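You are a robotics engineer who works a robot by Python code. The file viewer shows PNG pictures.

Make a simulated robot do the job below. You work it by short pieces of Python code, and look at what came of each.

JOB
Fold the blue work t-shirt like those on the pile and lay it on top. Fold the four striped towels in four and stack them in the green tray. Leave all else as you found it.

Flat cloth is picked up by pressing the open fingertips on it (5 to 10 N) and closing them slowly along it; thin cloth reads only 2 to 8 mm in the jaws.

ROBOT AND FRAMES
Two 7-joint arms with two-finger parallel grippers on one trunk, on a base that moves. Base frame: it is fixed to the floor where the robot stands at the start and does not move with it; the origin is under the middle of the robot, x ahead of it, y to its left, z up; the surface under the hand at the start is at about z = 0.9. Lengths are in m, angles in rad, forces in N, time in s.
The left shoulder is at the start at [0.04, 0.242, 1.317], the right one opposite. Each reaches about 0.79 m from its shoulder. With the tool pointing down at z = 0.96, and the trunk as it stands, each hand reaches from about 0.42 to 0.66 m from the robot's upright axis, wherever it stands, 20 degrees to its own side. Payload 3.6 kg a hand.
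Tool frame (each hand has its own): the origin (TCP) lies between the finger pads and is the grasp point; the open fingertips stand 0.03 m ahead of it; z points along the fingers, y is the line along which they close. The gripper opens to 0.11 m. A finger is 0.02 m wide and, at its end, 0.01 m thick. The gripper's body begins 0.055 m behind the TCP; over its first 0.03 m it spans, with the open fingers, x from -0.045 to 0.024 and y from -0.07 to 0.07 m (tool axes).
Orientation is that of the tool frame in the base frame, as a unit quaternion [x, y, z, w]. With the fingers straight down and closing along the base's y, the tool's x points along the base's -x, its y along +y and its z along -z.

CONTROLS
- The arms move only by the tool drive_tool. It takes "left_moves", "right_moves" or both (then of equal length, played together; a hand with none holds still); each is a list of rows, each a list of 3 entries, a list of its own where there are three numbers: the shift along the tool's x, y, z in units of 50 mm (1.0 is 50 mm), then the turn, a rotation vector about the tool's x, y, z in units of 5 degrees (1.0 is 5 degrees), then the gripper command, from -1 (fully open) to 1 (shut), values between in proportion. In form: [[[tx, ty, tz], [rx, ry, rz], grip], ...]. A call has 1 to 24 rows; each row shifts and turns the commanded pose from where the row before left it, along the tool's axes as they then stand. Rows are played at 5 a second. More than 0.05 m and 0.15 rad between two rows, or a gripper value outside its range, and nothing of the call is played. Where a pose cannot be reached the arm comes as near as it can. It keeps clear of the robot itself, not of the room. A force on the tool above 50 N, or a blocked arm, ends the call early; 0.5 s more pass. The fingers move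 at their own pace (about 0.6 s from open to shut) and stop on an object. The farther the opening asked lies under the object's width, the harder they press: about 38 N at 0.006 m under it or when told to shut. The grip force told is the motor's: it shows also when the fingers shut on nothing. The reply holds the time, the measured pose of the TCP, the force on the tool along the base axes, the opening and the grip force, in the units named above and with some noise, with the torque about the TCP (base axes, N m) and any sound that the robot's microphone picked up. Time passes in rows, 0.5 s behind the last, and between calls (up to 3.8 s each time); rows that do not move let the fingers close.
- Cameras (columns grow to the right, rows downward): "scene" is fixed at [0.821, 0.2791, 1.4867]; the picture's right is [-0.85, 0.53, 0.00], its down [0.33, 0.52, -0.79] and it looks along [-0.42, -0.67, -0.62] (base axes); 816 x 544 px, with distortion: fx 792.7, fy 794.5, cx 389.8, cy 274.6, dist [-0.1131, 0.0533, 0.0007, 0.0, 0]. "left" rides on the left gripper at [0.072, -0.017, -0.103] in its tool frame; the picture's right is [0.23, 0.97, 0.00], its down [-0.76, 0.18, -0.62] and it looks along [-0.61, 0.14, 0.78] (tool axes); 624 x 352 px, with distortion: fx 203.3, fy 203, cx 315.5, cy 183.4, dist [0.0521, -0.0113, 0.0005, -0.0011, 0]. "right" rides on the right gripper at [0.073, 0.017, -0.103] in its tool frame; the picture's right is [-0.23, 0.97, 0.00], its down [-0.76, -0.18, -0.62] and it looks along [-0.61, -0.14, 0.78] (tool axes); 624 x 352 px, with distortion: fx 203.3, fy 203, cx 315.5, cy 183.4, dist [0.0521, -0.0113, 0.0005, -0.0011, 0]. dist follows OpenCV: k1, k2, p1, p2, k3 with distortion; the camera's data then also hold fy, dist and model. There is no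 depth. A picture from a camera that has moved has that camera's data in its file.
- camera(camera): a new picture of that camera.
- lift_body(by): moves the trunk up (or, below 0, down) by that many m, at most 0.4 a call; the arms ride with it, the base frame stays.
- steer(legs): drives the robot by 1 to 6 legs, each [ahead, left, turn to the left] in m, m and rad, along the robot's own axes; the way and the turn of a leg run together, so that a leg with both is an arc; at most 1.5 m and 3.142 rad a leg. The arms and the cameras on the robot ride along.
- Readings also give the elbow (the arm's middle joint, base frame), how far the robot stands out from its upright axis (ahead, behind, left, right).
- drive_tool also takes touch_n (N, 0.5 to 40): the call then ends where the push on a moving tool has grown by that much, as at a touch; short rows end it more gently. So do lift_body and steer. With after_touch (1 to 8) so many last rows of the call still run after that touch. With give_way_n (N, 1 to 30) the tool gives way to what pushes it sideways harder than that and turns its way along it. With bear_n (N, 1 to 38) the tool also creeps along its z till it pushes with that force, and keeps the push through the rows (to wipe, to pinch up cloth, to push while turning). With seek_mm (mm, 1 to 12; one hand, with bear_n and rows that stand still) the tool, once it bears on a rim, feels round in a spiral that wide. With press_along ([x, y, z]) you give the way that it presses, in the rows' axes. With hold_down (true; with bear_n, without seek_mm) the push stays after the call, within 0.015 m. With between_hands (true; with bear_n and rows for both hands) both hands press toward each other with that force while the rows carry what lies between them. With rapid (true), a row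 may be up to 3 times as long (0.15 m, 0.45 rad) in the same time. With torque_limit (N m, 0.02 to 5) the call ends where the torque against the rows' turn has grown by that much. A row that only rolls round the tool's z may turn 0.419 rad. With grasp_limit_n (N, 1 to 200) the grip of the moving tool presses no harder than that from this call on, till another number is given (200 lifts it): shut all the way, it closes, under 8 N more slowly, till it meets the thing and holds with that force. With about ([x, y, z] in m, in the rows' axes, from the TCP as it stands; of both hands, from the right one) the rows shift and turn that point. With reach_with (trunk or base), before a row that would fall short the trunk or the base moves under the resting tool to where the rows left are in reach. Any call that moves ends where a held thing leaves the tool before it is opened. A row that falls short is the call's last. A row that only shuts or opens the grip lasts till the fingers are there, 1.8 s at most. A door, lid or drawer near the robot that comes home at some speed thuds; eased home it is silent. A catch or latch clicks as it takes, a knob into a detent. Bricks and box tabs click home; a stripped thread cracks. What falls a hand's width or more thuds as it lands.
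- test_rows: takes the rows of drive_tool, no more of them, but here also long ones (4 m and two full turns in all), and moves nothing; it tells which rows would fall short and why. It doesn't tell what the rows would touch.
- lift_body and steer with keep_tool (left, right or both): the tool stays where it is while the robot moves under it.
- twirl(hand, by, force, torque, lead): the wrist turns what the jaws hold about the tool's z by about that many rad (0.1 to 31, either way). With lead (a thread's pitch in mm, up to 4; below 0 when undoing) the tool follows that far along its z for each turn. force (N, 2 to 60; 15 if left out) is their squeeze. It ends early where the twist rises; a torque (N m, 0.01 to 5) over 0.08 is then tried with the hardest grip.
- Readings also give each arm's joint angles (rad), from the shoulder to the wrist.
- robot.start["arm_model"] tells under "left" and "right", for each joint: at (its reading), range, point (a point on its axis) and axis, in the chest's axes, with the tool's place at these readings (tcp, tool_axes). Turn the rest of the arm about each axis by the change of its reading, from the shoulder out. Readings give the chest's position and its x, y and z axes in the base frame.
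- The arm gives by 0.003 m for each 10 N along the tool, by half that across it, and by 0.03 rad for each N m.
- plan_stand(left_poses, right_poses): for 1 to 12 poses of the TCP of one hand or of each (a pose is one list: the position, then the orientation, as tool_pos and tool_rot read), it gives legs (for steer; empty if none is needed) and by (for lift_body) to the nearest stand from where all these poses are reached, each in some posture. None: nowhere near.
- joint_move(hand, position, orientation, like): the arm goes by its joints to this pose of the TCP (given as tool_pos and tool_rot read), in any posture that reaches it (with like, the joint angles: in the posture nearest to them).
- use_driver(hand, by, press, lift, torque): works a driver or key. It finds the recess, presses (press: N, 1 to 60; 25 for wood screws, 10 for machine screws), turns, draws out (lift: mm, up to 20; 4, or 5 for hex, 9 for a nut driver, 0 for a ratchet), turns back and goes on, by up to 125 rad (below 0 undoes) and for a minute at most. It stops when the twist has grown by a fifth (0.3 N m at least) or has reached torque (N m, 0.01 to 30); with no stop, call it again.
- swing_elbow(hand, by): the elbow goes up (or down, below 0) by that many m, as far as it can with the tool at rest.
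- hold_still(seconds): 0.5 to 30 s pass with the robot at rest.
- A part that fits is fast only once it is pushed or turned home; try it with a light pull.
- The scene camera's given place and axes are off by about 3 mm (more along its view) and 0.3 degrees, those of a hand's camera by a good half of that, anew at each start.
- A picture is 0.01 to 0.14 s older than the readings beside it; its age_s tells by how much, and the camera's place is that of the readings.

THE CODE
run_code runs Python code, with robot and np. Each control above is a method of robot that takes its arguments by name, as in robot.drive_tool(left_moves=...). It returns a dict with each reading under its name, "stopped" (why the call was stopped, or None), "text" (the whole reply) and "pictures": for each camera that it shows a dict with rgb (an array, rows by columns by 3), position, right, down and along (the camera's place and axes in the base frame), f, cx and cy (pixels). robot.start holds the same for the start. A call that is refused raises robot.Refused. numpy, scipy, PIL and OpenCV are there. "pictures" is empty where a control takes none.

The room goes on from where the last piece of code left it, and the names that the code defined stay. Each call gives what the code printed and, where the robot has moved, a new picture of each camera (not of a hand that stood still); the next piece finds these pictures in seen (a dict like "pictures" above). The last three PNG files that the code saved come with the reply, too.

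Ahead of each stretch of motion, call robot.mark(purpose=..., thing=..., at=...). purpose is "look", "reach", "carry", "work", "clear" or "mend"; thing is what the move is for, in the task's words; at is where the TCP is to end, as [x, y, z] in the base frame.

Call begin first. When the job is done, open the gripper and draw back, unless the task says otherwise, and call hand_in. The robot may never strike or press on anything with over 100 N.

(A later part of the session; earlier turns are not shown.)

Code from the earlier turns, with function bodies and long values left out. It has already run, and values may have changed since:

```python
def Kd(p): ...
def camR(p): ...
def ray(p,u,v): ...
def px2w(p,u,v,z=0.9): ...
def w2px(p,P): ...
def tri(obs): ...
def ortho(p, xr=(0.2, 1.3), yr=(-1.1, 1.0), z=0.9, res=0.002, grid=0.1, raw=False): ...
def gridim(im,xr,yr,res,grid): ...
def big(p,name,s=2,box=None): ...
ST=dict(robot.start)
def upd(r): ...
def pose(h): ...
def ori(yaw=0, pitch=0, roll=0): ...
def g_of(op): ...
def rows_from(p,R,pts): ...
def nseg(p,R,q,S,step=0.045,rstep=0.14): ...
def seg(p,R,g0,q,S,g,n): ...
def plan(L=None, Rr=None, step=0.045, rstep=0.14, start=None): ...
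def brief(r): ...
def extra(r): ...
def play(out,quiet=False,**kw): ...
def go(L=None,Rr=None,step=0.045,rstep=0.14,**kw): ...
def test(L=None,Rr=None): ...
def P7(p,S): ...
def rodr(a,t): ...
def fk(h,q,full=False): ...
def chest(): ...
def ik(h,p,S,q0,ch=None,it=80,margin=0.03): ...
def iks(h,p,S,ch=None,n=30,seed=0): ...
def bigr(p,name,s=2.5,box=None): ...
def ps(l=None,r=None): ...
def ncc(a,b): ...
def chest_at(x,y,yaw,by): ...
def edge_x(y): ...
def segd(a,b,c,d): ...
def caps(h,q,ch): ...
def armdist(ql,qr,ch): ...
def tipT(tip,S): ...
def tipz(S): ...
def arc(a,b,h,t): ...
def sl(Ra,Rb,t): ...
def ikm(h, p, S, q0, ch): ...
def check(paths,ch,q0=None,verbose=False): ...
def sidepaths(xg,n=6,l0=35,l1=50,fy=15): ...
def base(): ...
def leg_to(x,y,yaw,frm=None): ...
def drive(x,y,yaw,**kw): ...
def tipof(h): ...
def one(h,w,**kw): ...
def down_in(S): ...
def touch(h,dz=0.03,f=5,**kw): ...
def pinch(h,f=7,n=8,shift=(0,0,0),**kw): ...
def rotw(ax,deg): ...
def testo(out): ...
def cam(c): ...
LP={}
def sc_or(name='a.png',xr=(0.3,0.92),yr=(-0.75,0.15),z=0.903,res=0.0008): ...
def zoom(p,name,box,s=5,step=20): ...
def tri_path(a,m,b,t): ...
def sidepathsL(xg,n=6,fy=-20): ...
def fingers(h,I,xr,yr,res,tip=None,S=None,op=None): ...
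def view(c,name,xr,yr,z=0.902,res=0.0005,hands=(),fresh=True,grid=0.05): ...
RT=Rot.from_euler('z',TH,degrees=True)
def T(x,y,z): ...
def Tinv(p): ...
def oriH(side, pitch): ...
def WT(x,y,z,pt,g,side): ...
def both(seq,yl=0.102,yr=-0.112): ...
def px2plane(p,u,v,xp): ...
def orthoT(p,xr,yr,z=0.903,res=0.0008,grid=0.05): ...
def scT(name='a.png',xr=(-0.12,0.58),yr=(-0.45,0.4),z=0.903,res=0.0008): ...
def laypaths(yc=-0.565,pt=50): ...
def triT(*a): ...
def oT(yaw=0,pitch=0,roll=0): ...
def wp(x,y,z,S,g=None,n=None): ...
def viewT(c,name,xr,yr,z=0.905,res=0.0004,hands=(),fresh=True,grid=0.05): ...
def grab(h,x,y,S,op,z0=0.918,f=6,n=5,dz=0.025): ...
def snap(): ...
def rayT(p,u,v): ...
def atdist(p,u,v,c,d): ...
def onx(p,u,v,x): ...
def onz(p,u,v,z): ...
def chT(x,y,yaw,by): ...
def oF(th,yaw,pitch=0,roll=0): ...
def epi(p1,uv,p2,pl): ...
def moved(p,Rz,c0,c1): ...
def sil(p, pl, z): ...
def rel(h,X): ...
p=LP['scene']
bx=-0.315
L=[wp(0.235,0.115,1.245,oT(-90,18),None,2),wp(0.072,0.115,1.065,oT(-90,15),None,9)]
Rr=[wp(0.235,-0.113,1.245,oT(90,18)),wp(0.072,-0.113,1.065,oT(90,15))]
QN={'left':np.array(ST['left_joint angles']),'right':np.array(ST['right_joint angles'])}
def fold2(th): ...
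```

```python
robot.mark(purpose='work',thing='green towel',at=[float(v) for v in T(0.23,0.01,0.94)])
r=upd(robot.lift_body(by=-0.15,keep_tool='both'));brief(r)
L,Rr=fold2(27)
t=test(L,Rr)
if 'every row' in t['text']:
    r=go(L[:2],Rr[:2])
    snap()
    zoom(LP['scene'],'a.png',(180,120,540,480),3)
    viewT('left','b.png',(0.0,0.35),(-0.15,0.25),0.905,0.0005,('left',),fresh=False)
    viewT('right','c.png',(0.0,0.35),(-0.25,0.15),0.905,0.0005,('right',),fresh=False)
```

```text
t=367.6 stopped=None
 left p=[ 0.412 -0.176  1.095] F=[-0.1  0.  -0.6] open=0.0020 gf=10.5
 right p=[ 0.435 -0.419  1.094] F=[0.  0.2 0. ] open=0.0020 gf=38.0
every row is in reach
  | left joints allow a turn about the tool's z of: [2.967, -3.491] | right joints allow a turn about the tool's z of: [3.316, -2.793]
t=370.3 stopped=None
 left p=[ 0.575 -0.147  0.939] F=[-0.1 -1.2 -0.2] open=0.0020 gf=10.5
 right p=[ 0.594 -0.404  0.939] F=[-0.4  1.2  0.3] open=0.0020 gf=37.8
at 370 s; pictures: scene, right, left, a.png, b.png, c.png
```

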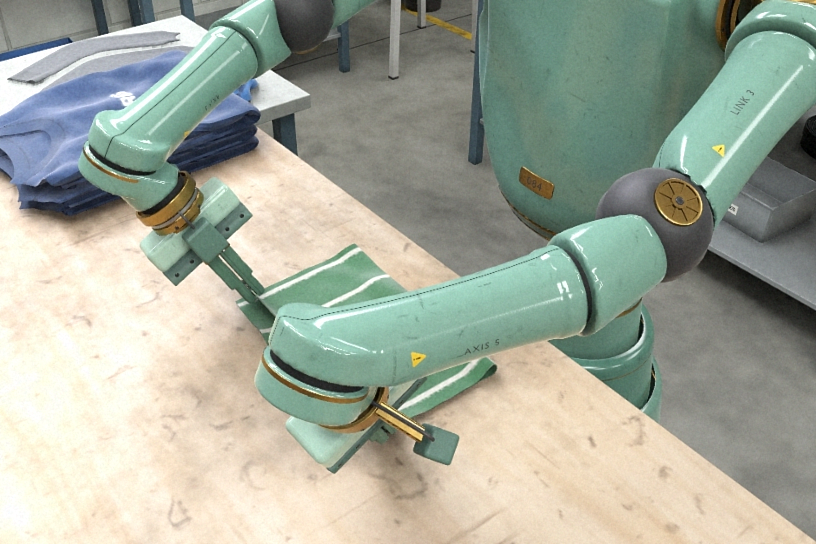

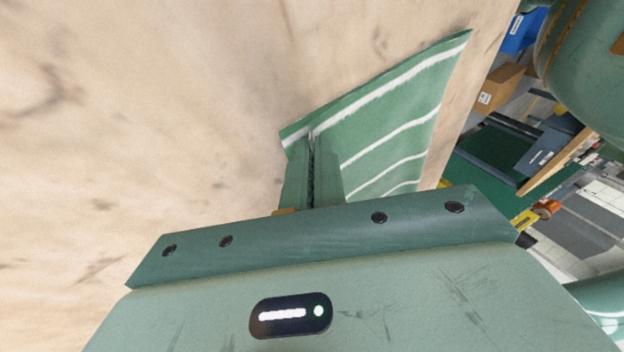

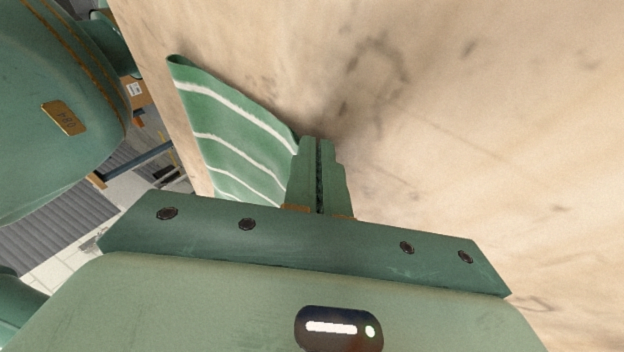

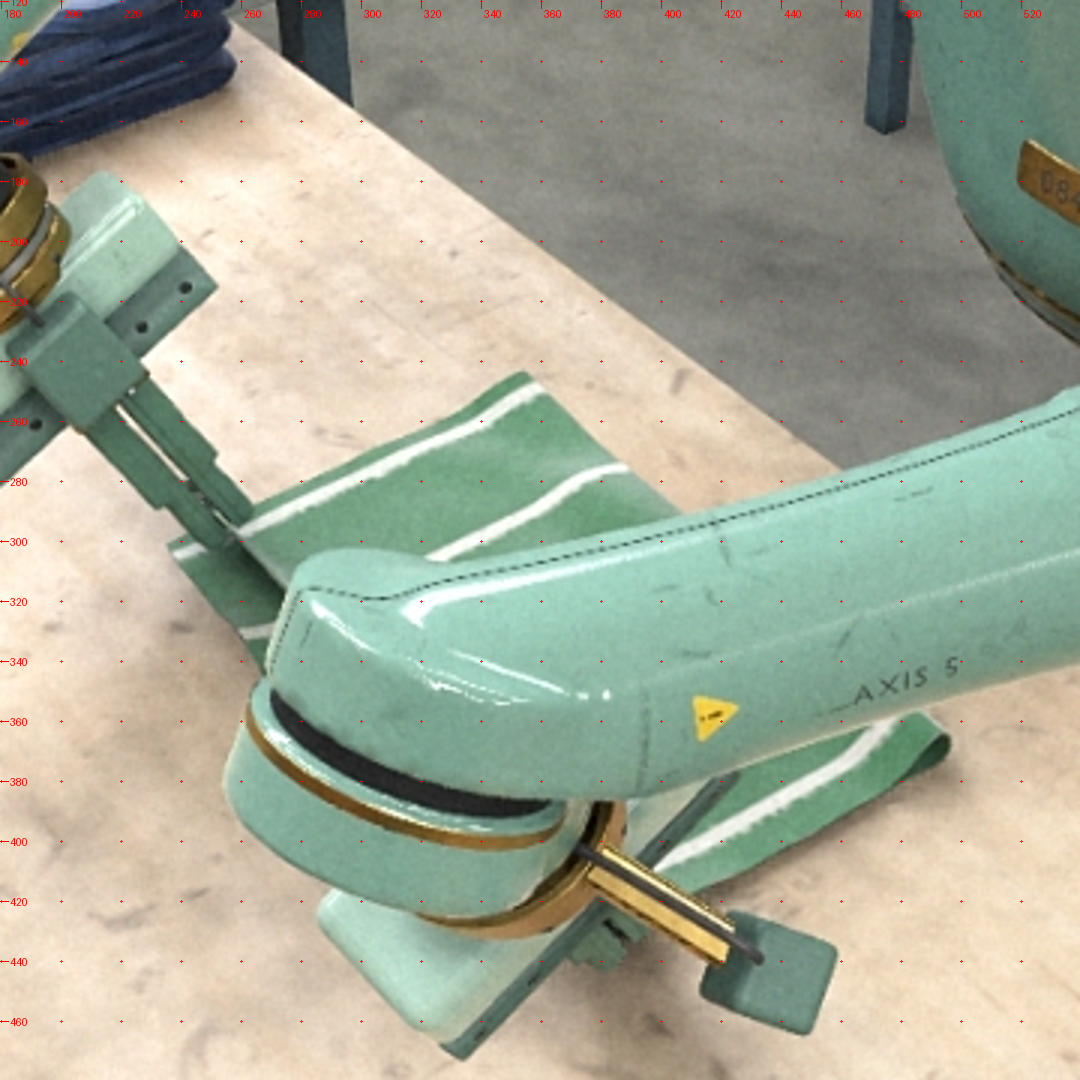

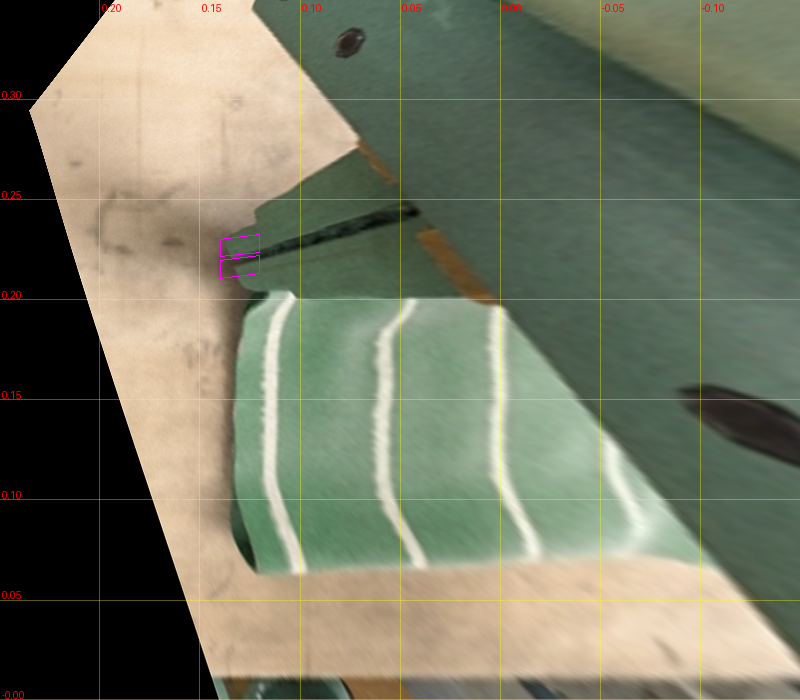

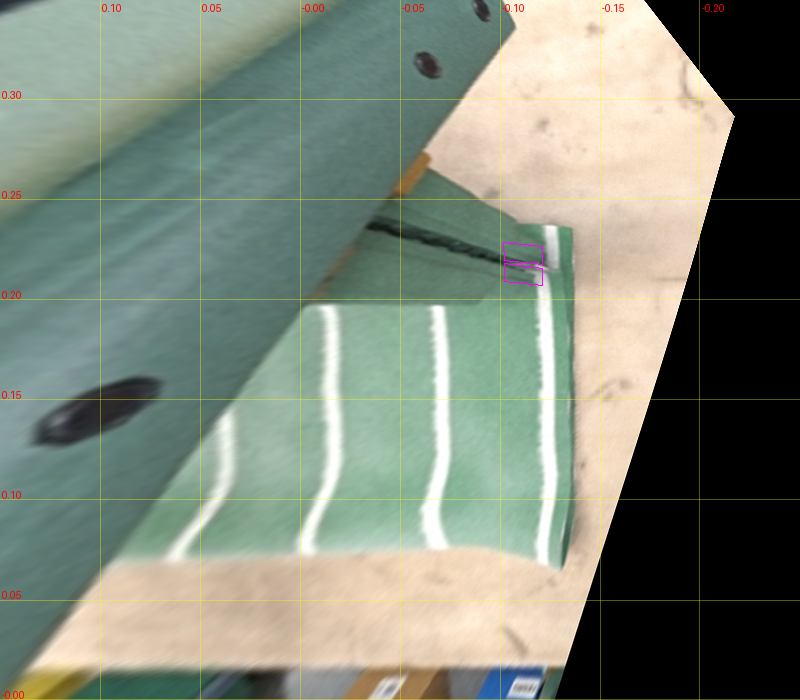

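```python
L,Rr=fold2(27)
L=L[2:4]+[wp(0.265,0.15,0.98,oF(-5,-90,15),None,3),wp(0.12,0.27,1.10,oT(-70,20),g_of(0.055))]
Rr=Rr[2:4]+[wp(0.26,-0.11,0.98,oF(-5,80,12),None,3),wp(0.15,0.0,1.0,oT(0,0),g_of(0.06))]
t=test(L,Rr)
if 'every row' in t['text']:
    robot.mark(purpose='clear',thing='green towel',at=[float(v) for v in Rr[-1][0]])
    r=go(L,Rr)
    snap()
    zoom(LP['scene'],'a.png',(180,120,540,480),3)
    scT('b.png',(-0.05,0.4),(-0.25,0.25),0.906,0.0005)
```

```text
every row is in reach
  | left joints allow a turn about the tool's z of: [3.665, -2.967] | right joints allow a turn about the tool's z of: [1.571, -5.411]
t=374.6 stopped=None
 left p=[ 0.444 -0.016  1.127] F=[-0.3 -0.3 -0.4] open=0.0547 gf=0.1
 right p=[ 0.503 -0.291  1.03 ] F=[0.4 0.9 0.1] open=0.0603 gf=0.0
at 375 s; pictures: scene, right, left, a.png, b.png
```

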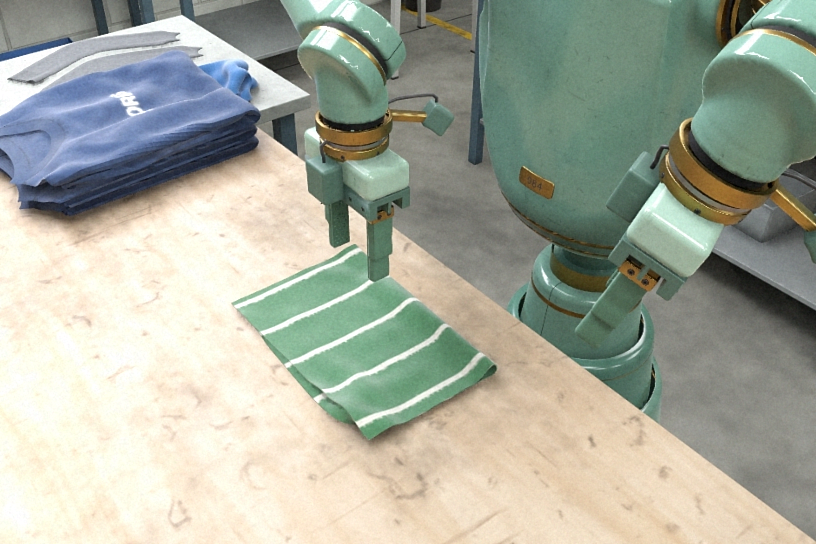

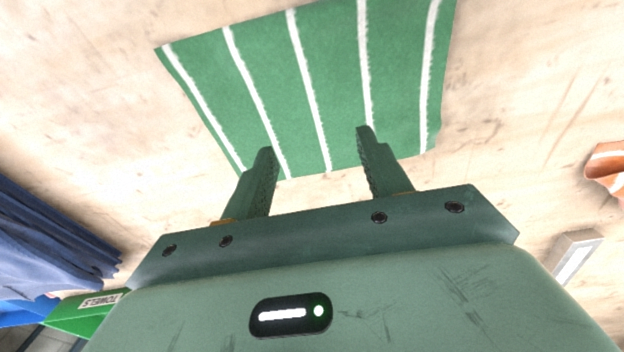

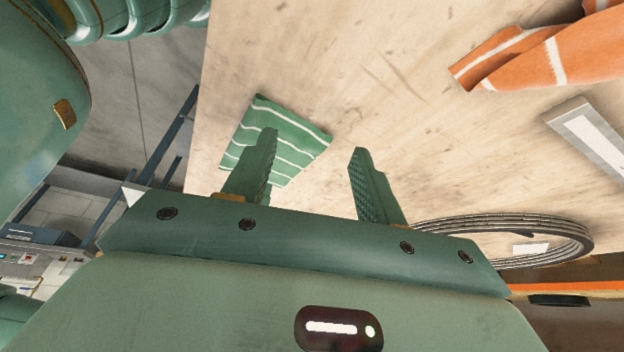

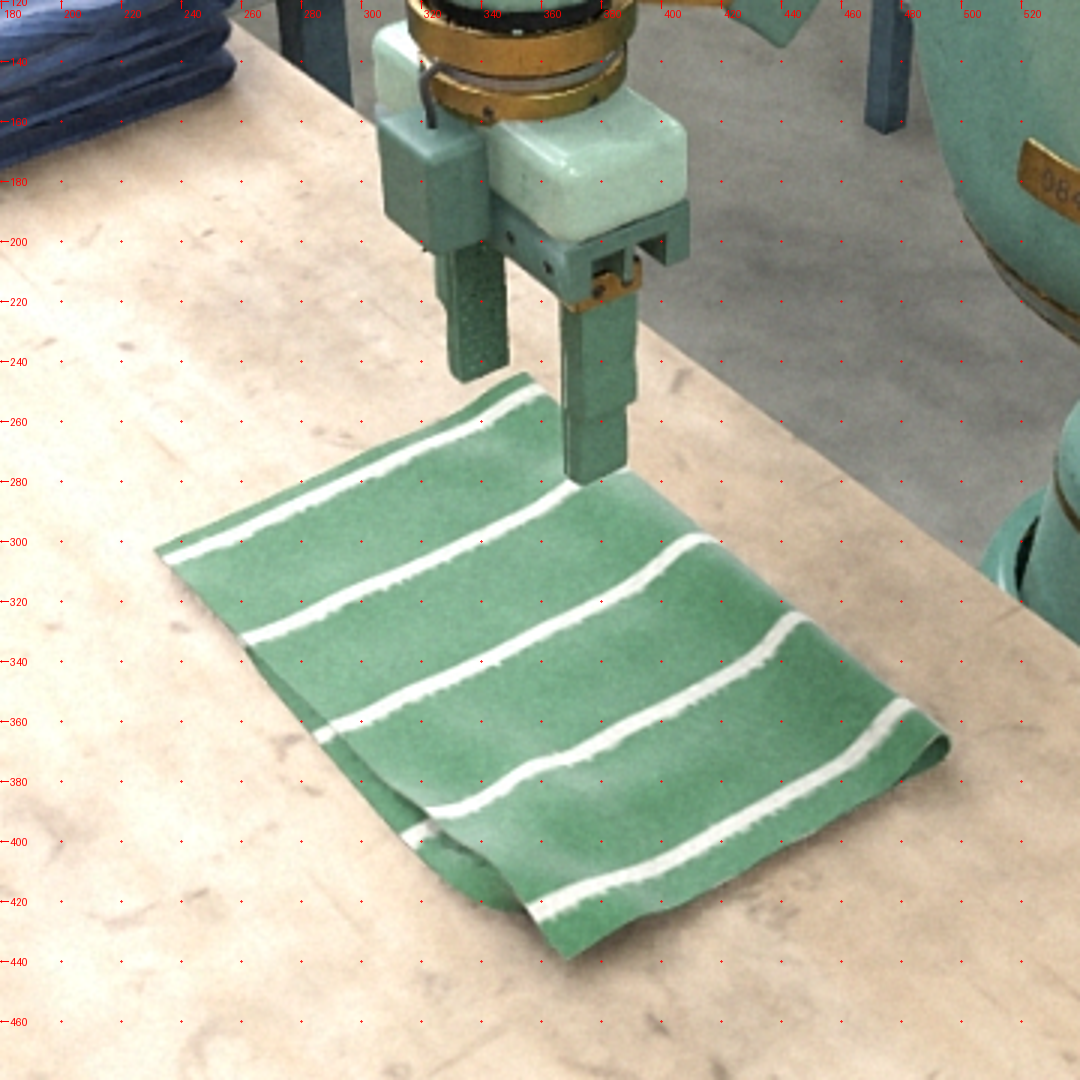

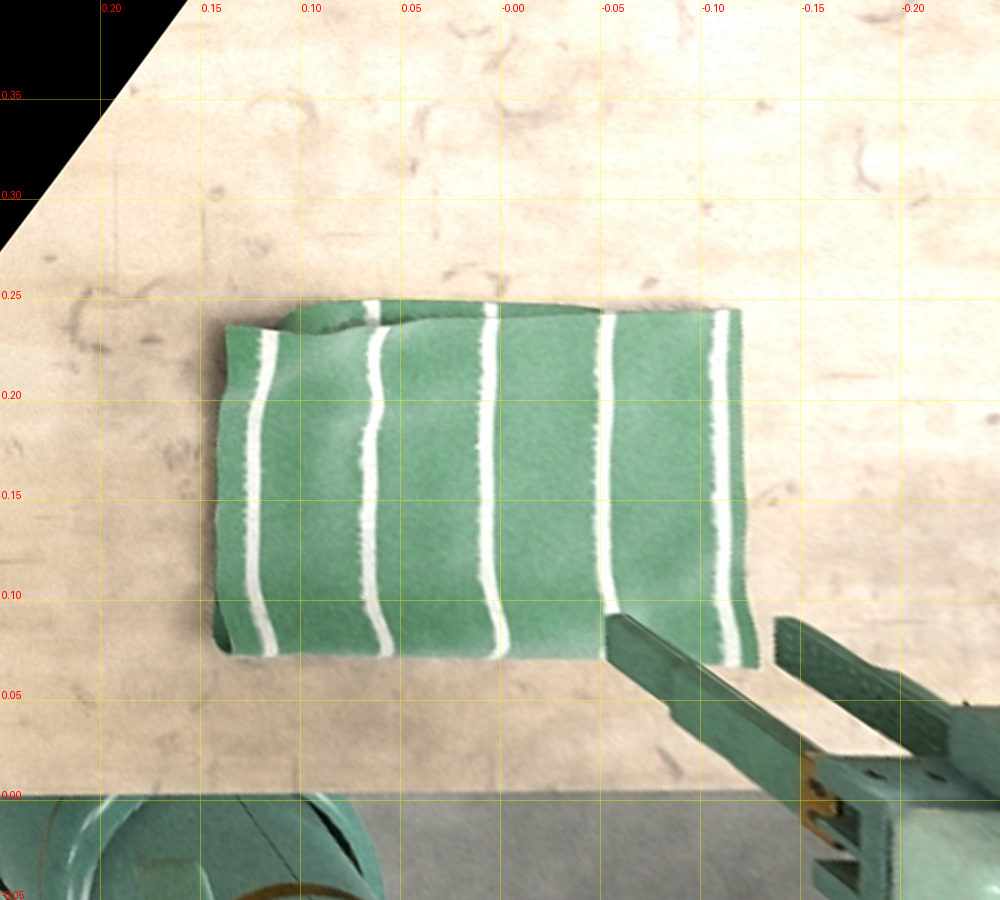

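```python
viewT('right','a.png',(0.0,0.32),(-0.2,0.2),0.905,0.0004,('right',),fresh=False)
# tray outline from the earlier top view by the right camera is gone; look at plan for the tray reach
def trayposes(x0=0.63,x1=0.485,y=-0.57,z0=0.905):
    return [wp(x0,y,z0+0.15,oF(25,90)),wp(x0,y,z0+0.11,oF(25,90)),wp(x1,y,z0+0.01,oF(12,90)),wp(x1-0.02,y,z0+0.01,oF(5,90)),wp(x1,y,z0+0.15,oF(10,90))]
QN={'left':np.array(ST['left_joint angles']),'right':np.array(ST['right_joint angles'])}
for bxx,byy in((-0.27,-0.42),(-0.30,-0.40),(-0.28,-0.35)):
  for yaw in(20,35,50,65):
    row=[]
    for by in(-0.085,-0.15):
        ch=chT(bxx,byy,yaw,by)
        W=trayposes()
        rs=iks('right',W[0][0],W[0][1],ch,n=8)
        if not rs: row.append(None);continue
        st={'right':(W[0][0],W[0][1],1.0)}
        row.append(check(plan(None,W[1:],start=st),ch,{'right':rs[0][1]}))
    print(bxx,byy,yaw,row)
```

```text
-0.27 -0.42 20 [None, None]
-0.27 -0.42 35 [None, None]
-0.27 -0.42 50 [({'right': 0.0002}, 9.0, 1.032, 0.03), ({'right': 0.0002}, 9.0, 1.056, 0.24)]
-0.27 -0.42 65 [({'right': 0.0002}, 9.0, 1.035, 0.03), ({'right': 0.016}, 9.0, 0.97, 0.03)]
-0.3 -0.4 20 [None, None]
-0.3 -0.4 35 [None, None]
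-0.3 -0.4 50 [None, None]
-0.3 -0.4 65 [None, None]
-0.28 -0.35 20 [None, None]
-0.28 -0.35 35 [None, None]
-0.28 -0.35 50 [({'right': 0.0002}, 9.0, 1.04, 0.03), ({'right': 0.0002}, 9.0, 1.143, 0.15)]
-0.28 -0.35 65 [({'right': 0.0001}, 9.0, 1.171, 0.04), ({'right': 0.0002}, 9.0, 0.989, 0.03)]
at 375 s; pictures: a.png
```

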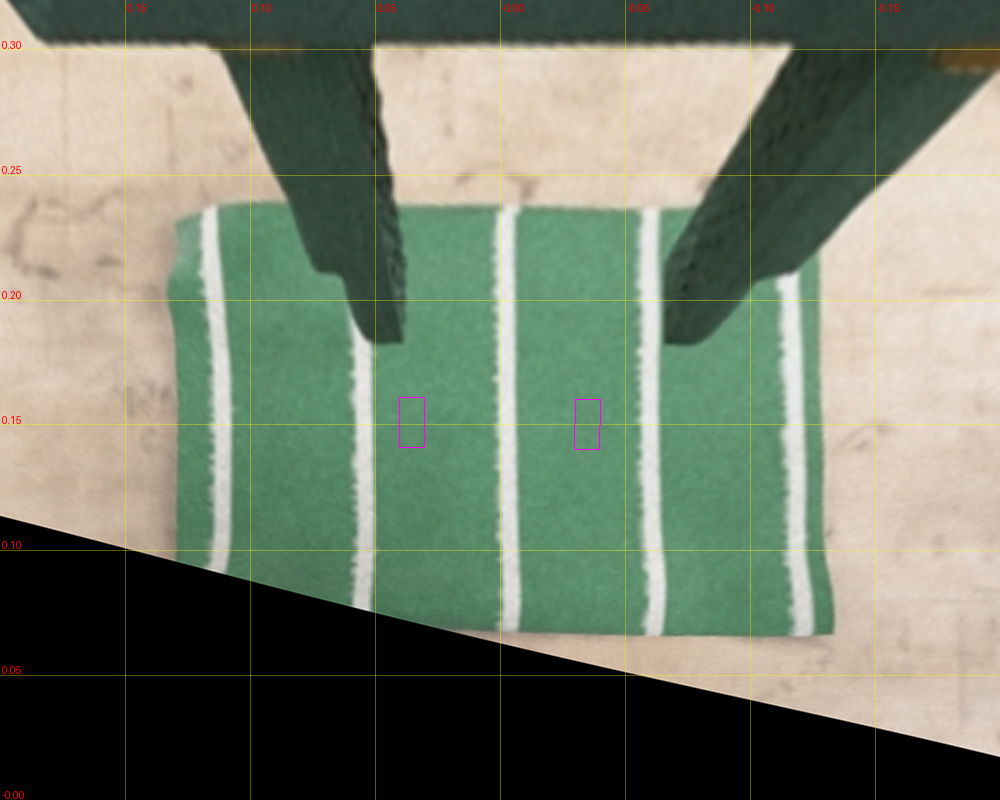

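```python
robot.mark(purpose='reach',thing='green towel',at=[float(v) for v in T(0.151,0.0,0.933)])
grab('right',0.151,0.0005,oT(0,0),0.06,z0=0.92,f=8,n=8,dz=0.025)
snap()
zoom(LP['scene'],'a.png',(200,170,540,470),3)
```

```text
right touched at [0.152 0.    0.901] opening 0.0066 grip 3.3 F [-0.9, -0.6, 8.3]
at 385 s; pictures: scene, right, a.png
```

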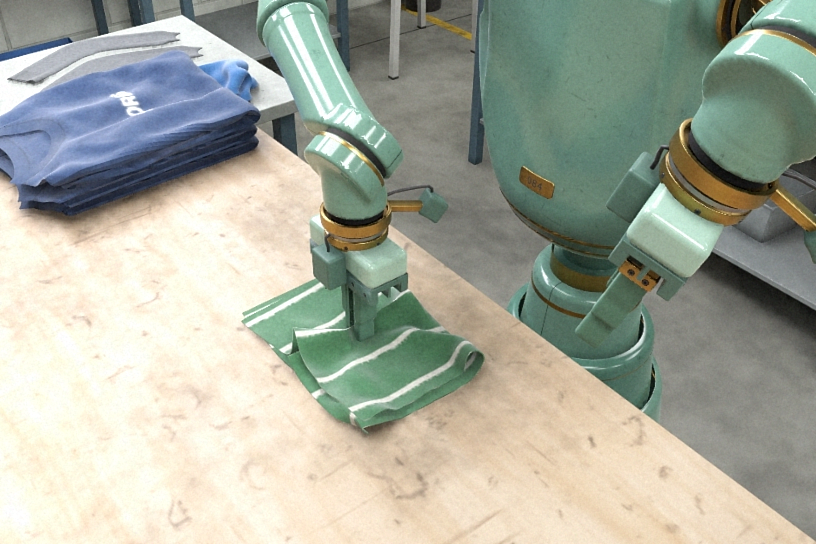

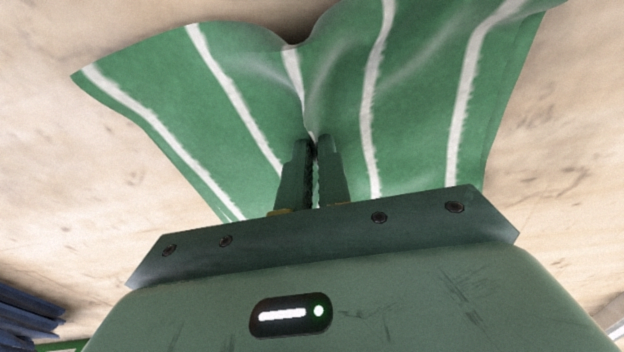

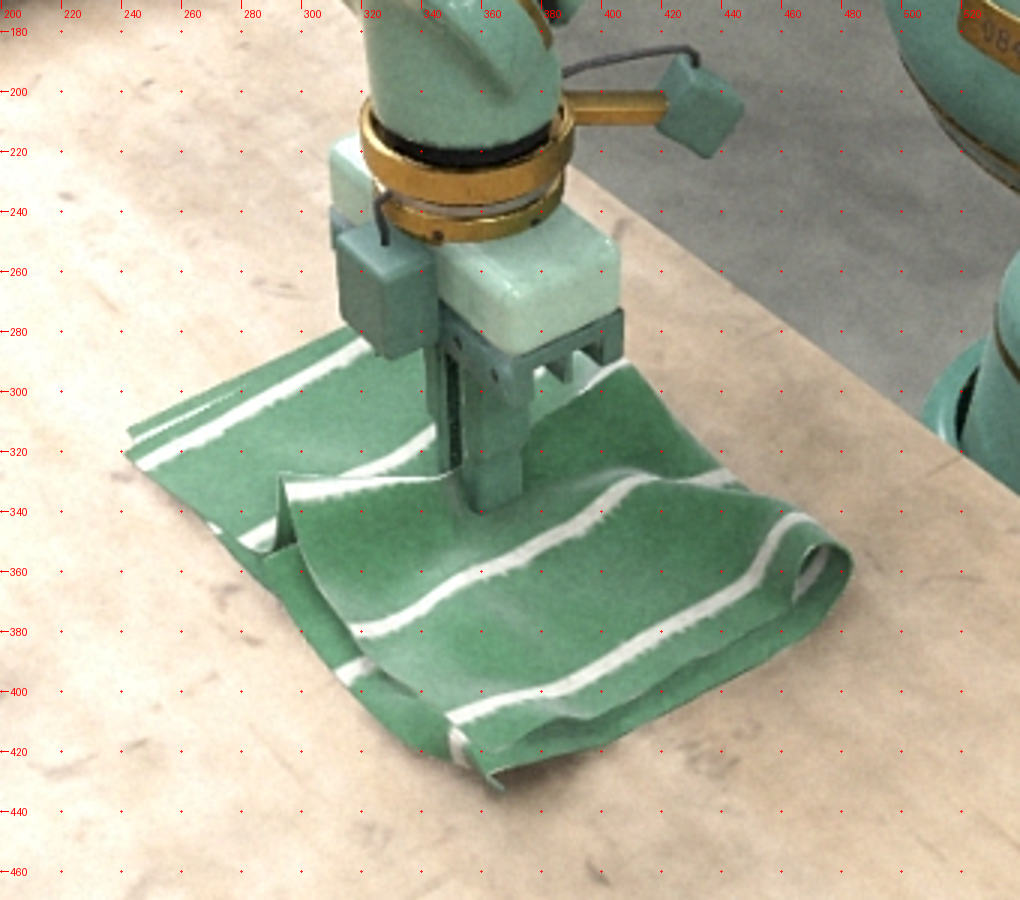

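```python
robot.mark(purpose='work',thing='green towel',at=[float(v) for v in T(0.151,0.0,1.10)])
r=go(None,[wp(0.151,0.0,0.96,oT(0,0),1.0,3)])
snap()
zoom(LP['scene'],'a.png',(200,170,540,470),3)
zoom(LP['left'],'b.png',(190,70,370,210),6)
```

```text
| right joints allow a turn about the tool's z of: [1.745, -5.236]
t=385.8 stopped=None
 left p=[ 0.444 -0.015  1.126] F=[-0.3  0.  -0.6] open=0.0547 gf=0.1
 right p=[ 0.503 -0.292  0.987] F=[-0.1  0.3 -0.1] open=0.0021 gf=38.1
at 386 s; pictures: scene, right, a.png, b.png
```

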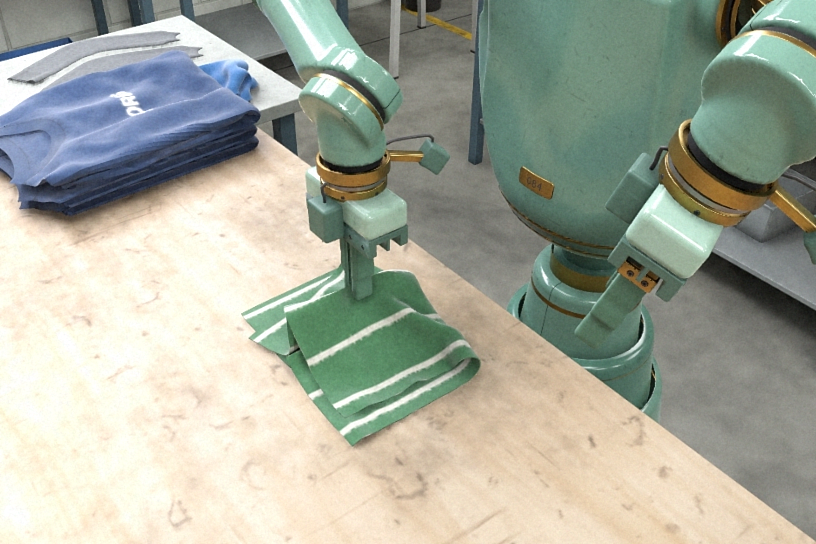

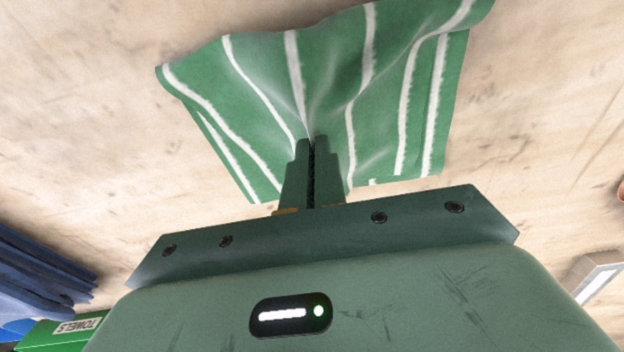

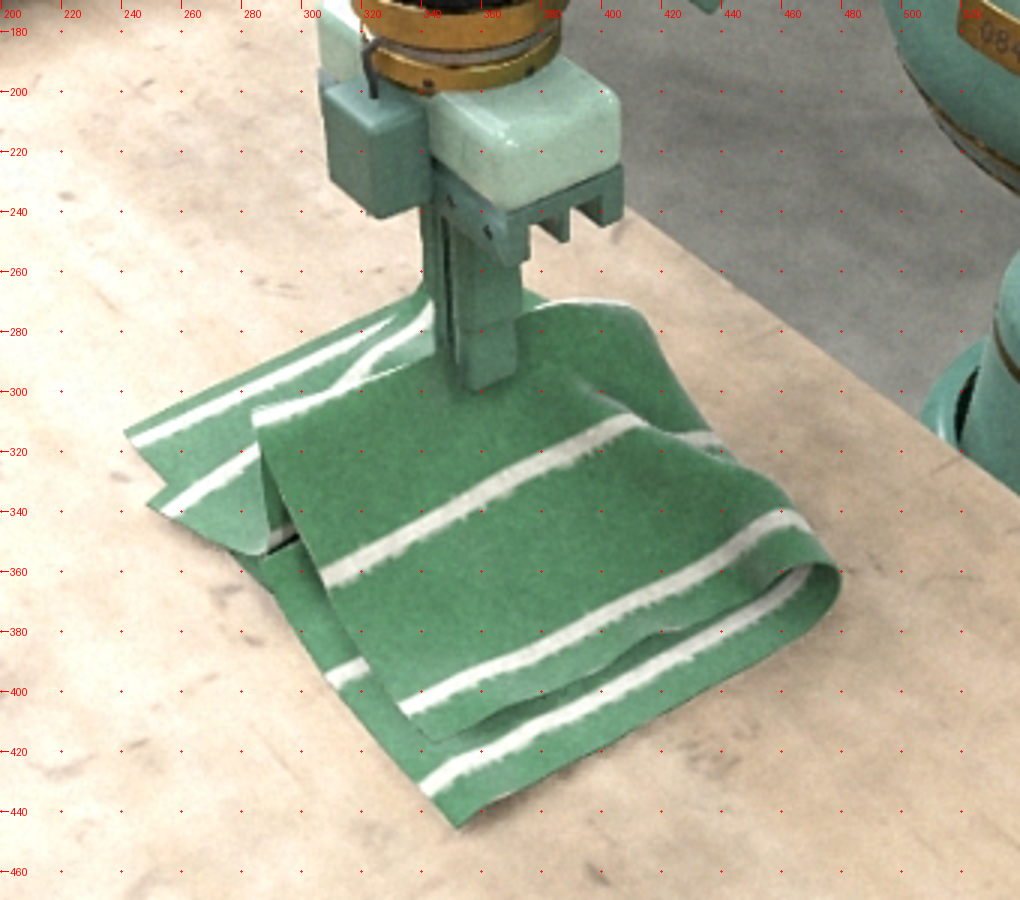

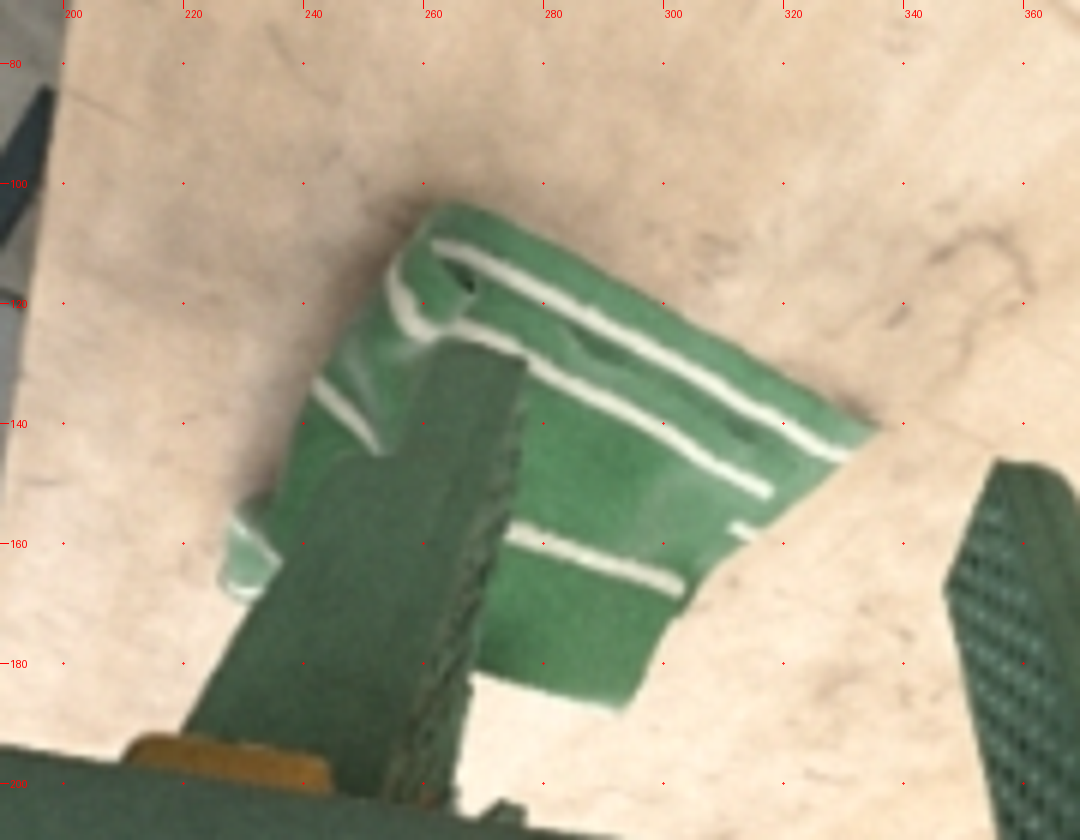

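```python
robot.mark(purpose='mend',thing='green towel',at=[float(v) for v in T(0.151,0.0,0.933)])
S=oT(0,0)
r=go(None,[wp(0.152,0.0,0.912,S,1.0,5),wp(0.152,0.0,0.9025,S,g_of(0.008),3),wp(0.152,0.0,0.9015,S,g_of(0.066),7),wp(0.152,0.0,0.93,S,g_of(0.068),2),wp(0.17,-0.08,0.98,oT(20,5),g_of(0.068),3)])
snap()
zoom(LP['scene'],'a.png',(200,170,540,470),3)
scT('b.png',(-0.05,0.35),(-0.22,0.22),0.906,0.00045)
```

```text
| right joints allow a turn about the tool's z of: [2.094, -4.712]
t=390.7 stopped=None
 left p=[ 0.445 -0.015  1.126] F=[-0.5  0.3 -0.4] open=0.0547 gf=0.0
 right p=[ 0.527 -0.371  1.01 ] F=[-0.2  0.2  0.1] open=0.0686 gf=0.0
at 391 s; pictures: scene, right, a.png, b.png
```

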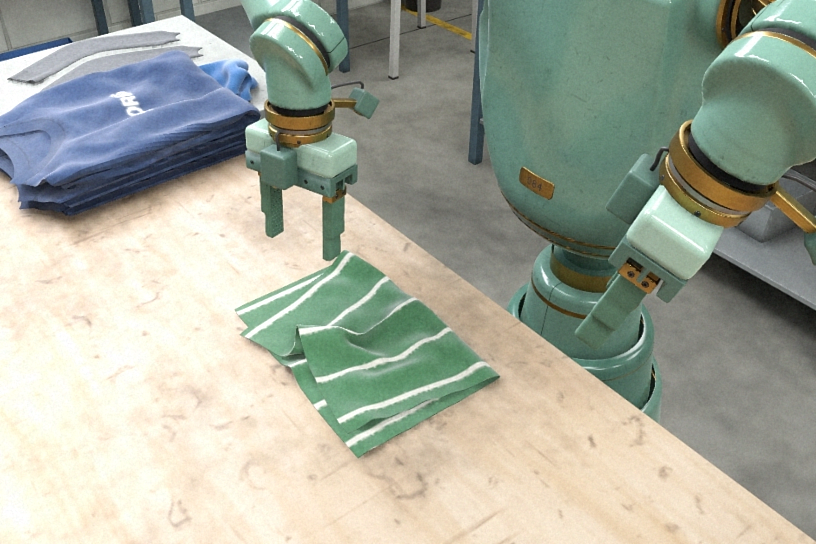

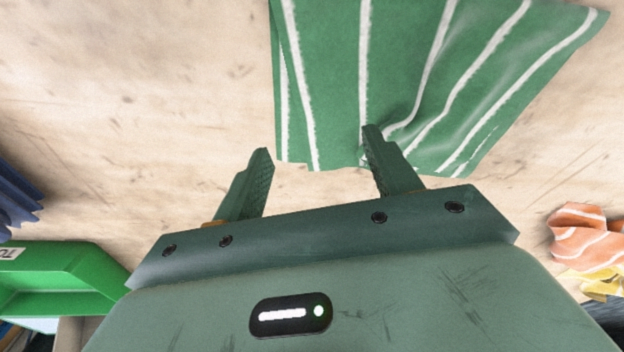

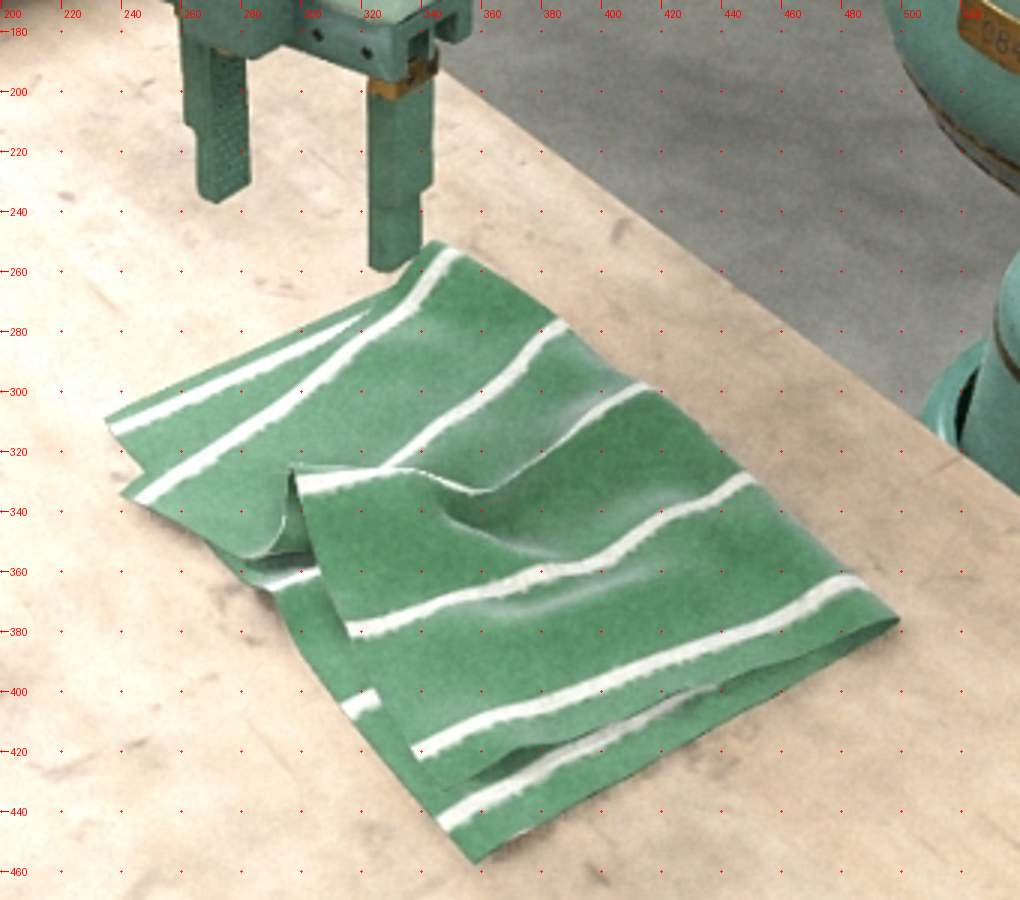

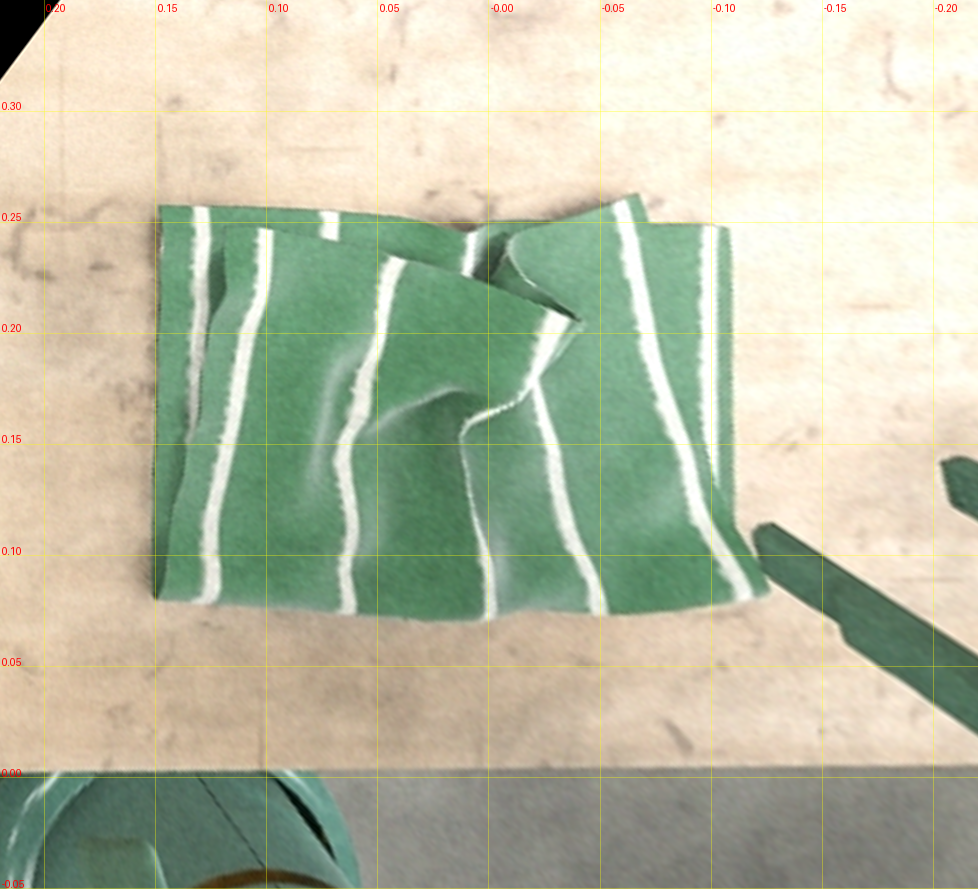

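```python
SLo,SRo=oT(-90,8),oT(90,8)
L=[wp(0.20,0.11,0.97,SLo,1.0),wp(0.217,0.092,0.916,SLo,1.0,3)]
Rr=[wp(0.215,-0.07,0.96,SRo,1.0),wp(0.226,-0.064,0.916,SRo,1.0)]
t=test(L,Rr)
robot.mark(purpose='mend',thing='green towel',at=[float(v) for v in L[-1][0]])
r=go(L,Rr)
def press(h,f,shift=(0,0,0),n=3,hold=False,turn=None,g=None,quiet=True):
    p,S=pose(h);kw=dict(bear_n=f,press_along=down_in(S))
    if hold: kw['hold_down']=True
    r=one(h,[(p+RT.apply(shift),S if turn is None else turn,g,n)],quiet=True,**kw)
    print(h,Tinv(tipof(h)).round(4),'F',r[h+'_wrist_force'],'other F',r[('left' if h=='right' else 'right')+'_wrist_force'],r['stopped'],r['clock'])
    return r
r=press('left',8,n=2,hold=True)
r=press('right',3,n=2)
snap();zoom(LP['scene'],'a.png',(200,170,540,470),3)
```

```text
every row is in reach
  | left joints allow a turn about the tool's z of: [2.967, -3.142] | right joints allow a turn about the tool's z of: [3.665, -2.967]
t=393.6 stopped=None
 left p=[ 0.56  -0.191  0.946] F=[-0.2  0.1 -0.4] open=0.0000 gf=27.1
 right p=[ 0.585 -0.353  0.945] F=[-0.2  0.3  0.1] open=0.0000 gf=27.7
left [0.217 0.091 0.91 ] F [-0.3, 0.2, -0.3] other F [-0.3, 0.4, 0.1] None 394.5
right [ 0.226 -0.064  0.913] F [-0.4, 0.2, 0.1] other F [0.3, 0.1, 4.2] None 395.6
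at 396 s; pictures: scene, right, left, a.png
```

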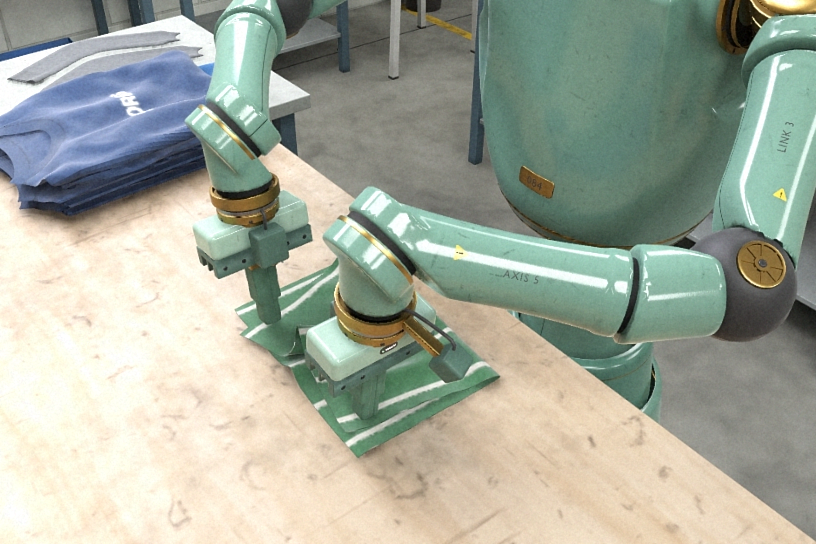

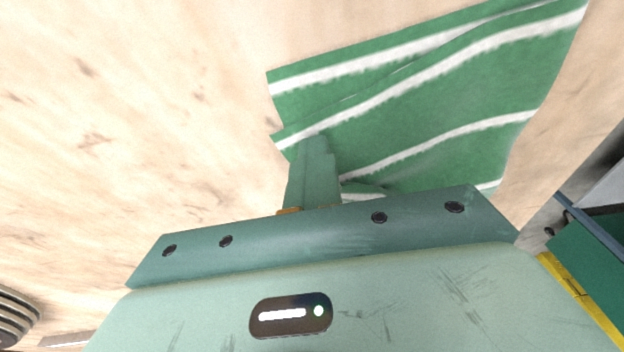

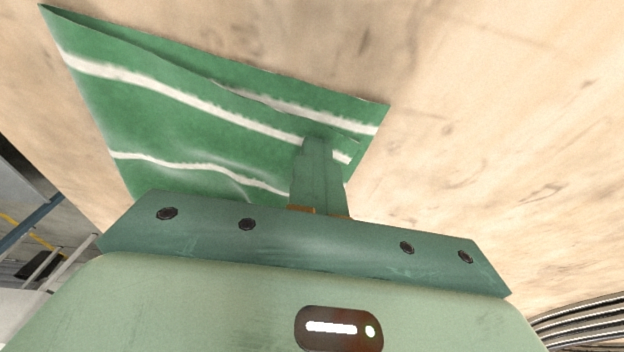

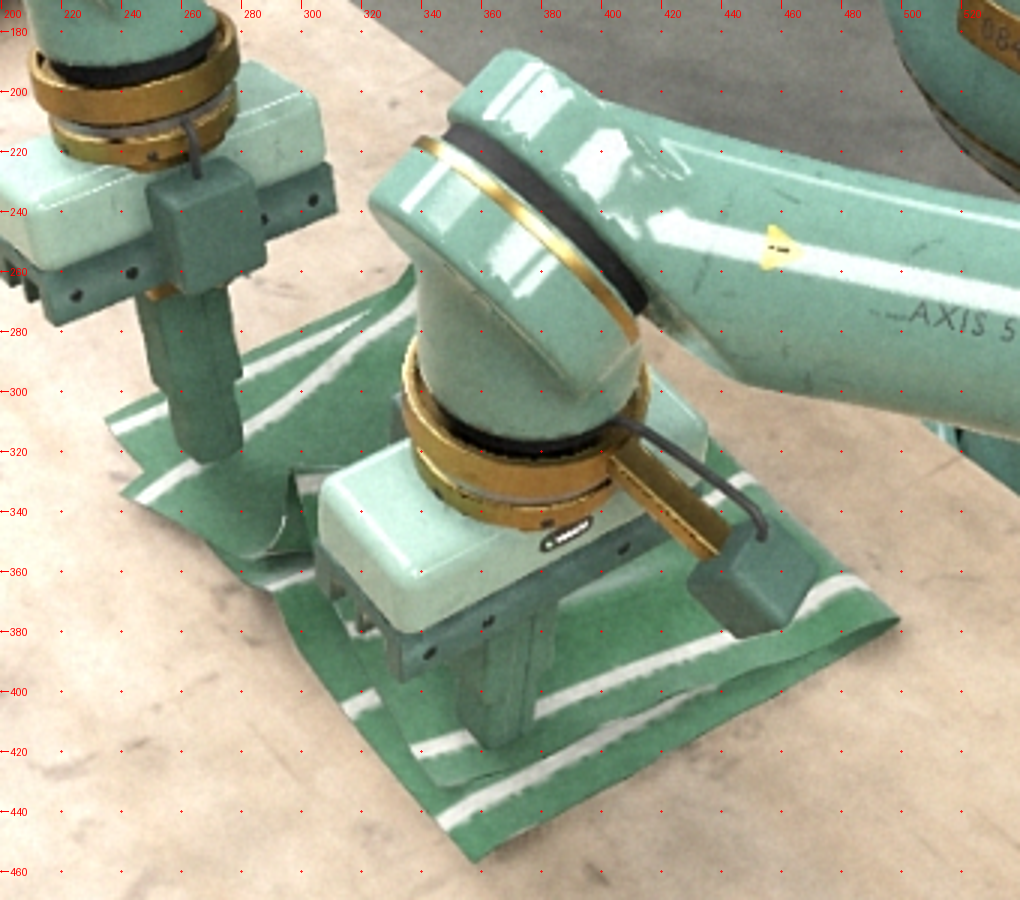

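```python
r=touch('right',0.016,2,quiet=True);print(Tinv(tipof('right')),r['right_wrist_force'],r['left_wrist_force'])
r=press('right',3,shift=(-0.012,-0.041,0),n=6)
snap();zoom(LP['scene'],'a.png',(200,170,540,470),3)
viewT('right','b.png',(0.03,0.32),(-0.2,0.1),0.905,0.0004,('right',),fresh=False)
```

```text
[ 0.226 -0.064  0.903] [0.1, 0.1, 1.9] [-1.8, 0.5, 7.6]
right [ 0.214 -0.104  0.903] F [0.0, 1.7, 3.2] other F [-1.3, -0.2, 7.1] None 398.6
at 399 s; pictures: scene, right, a.png, b.png
```

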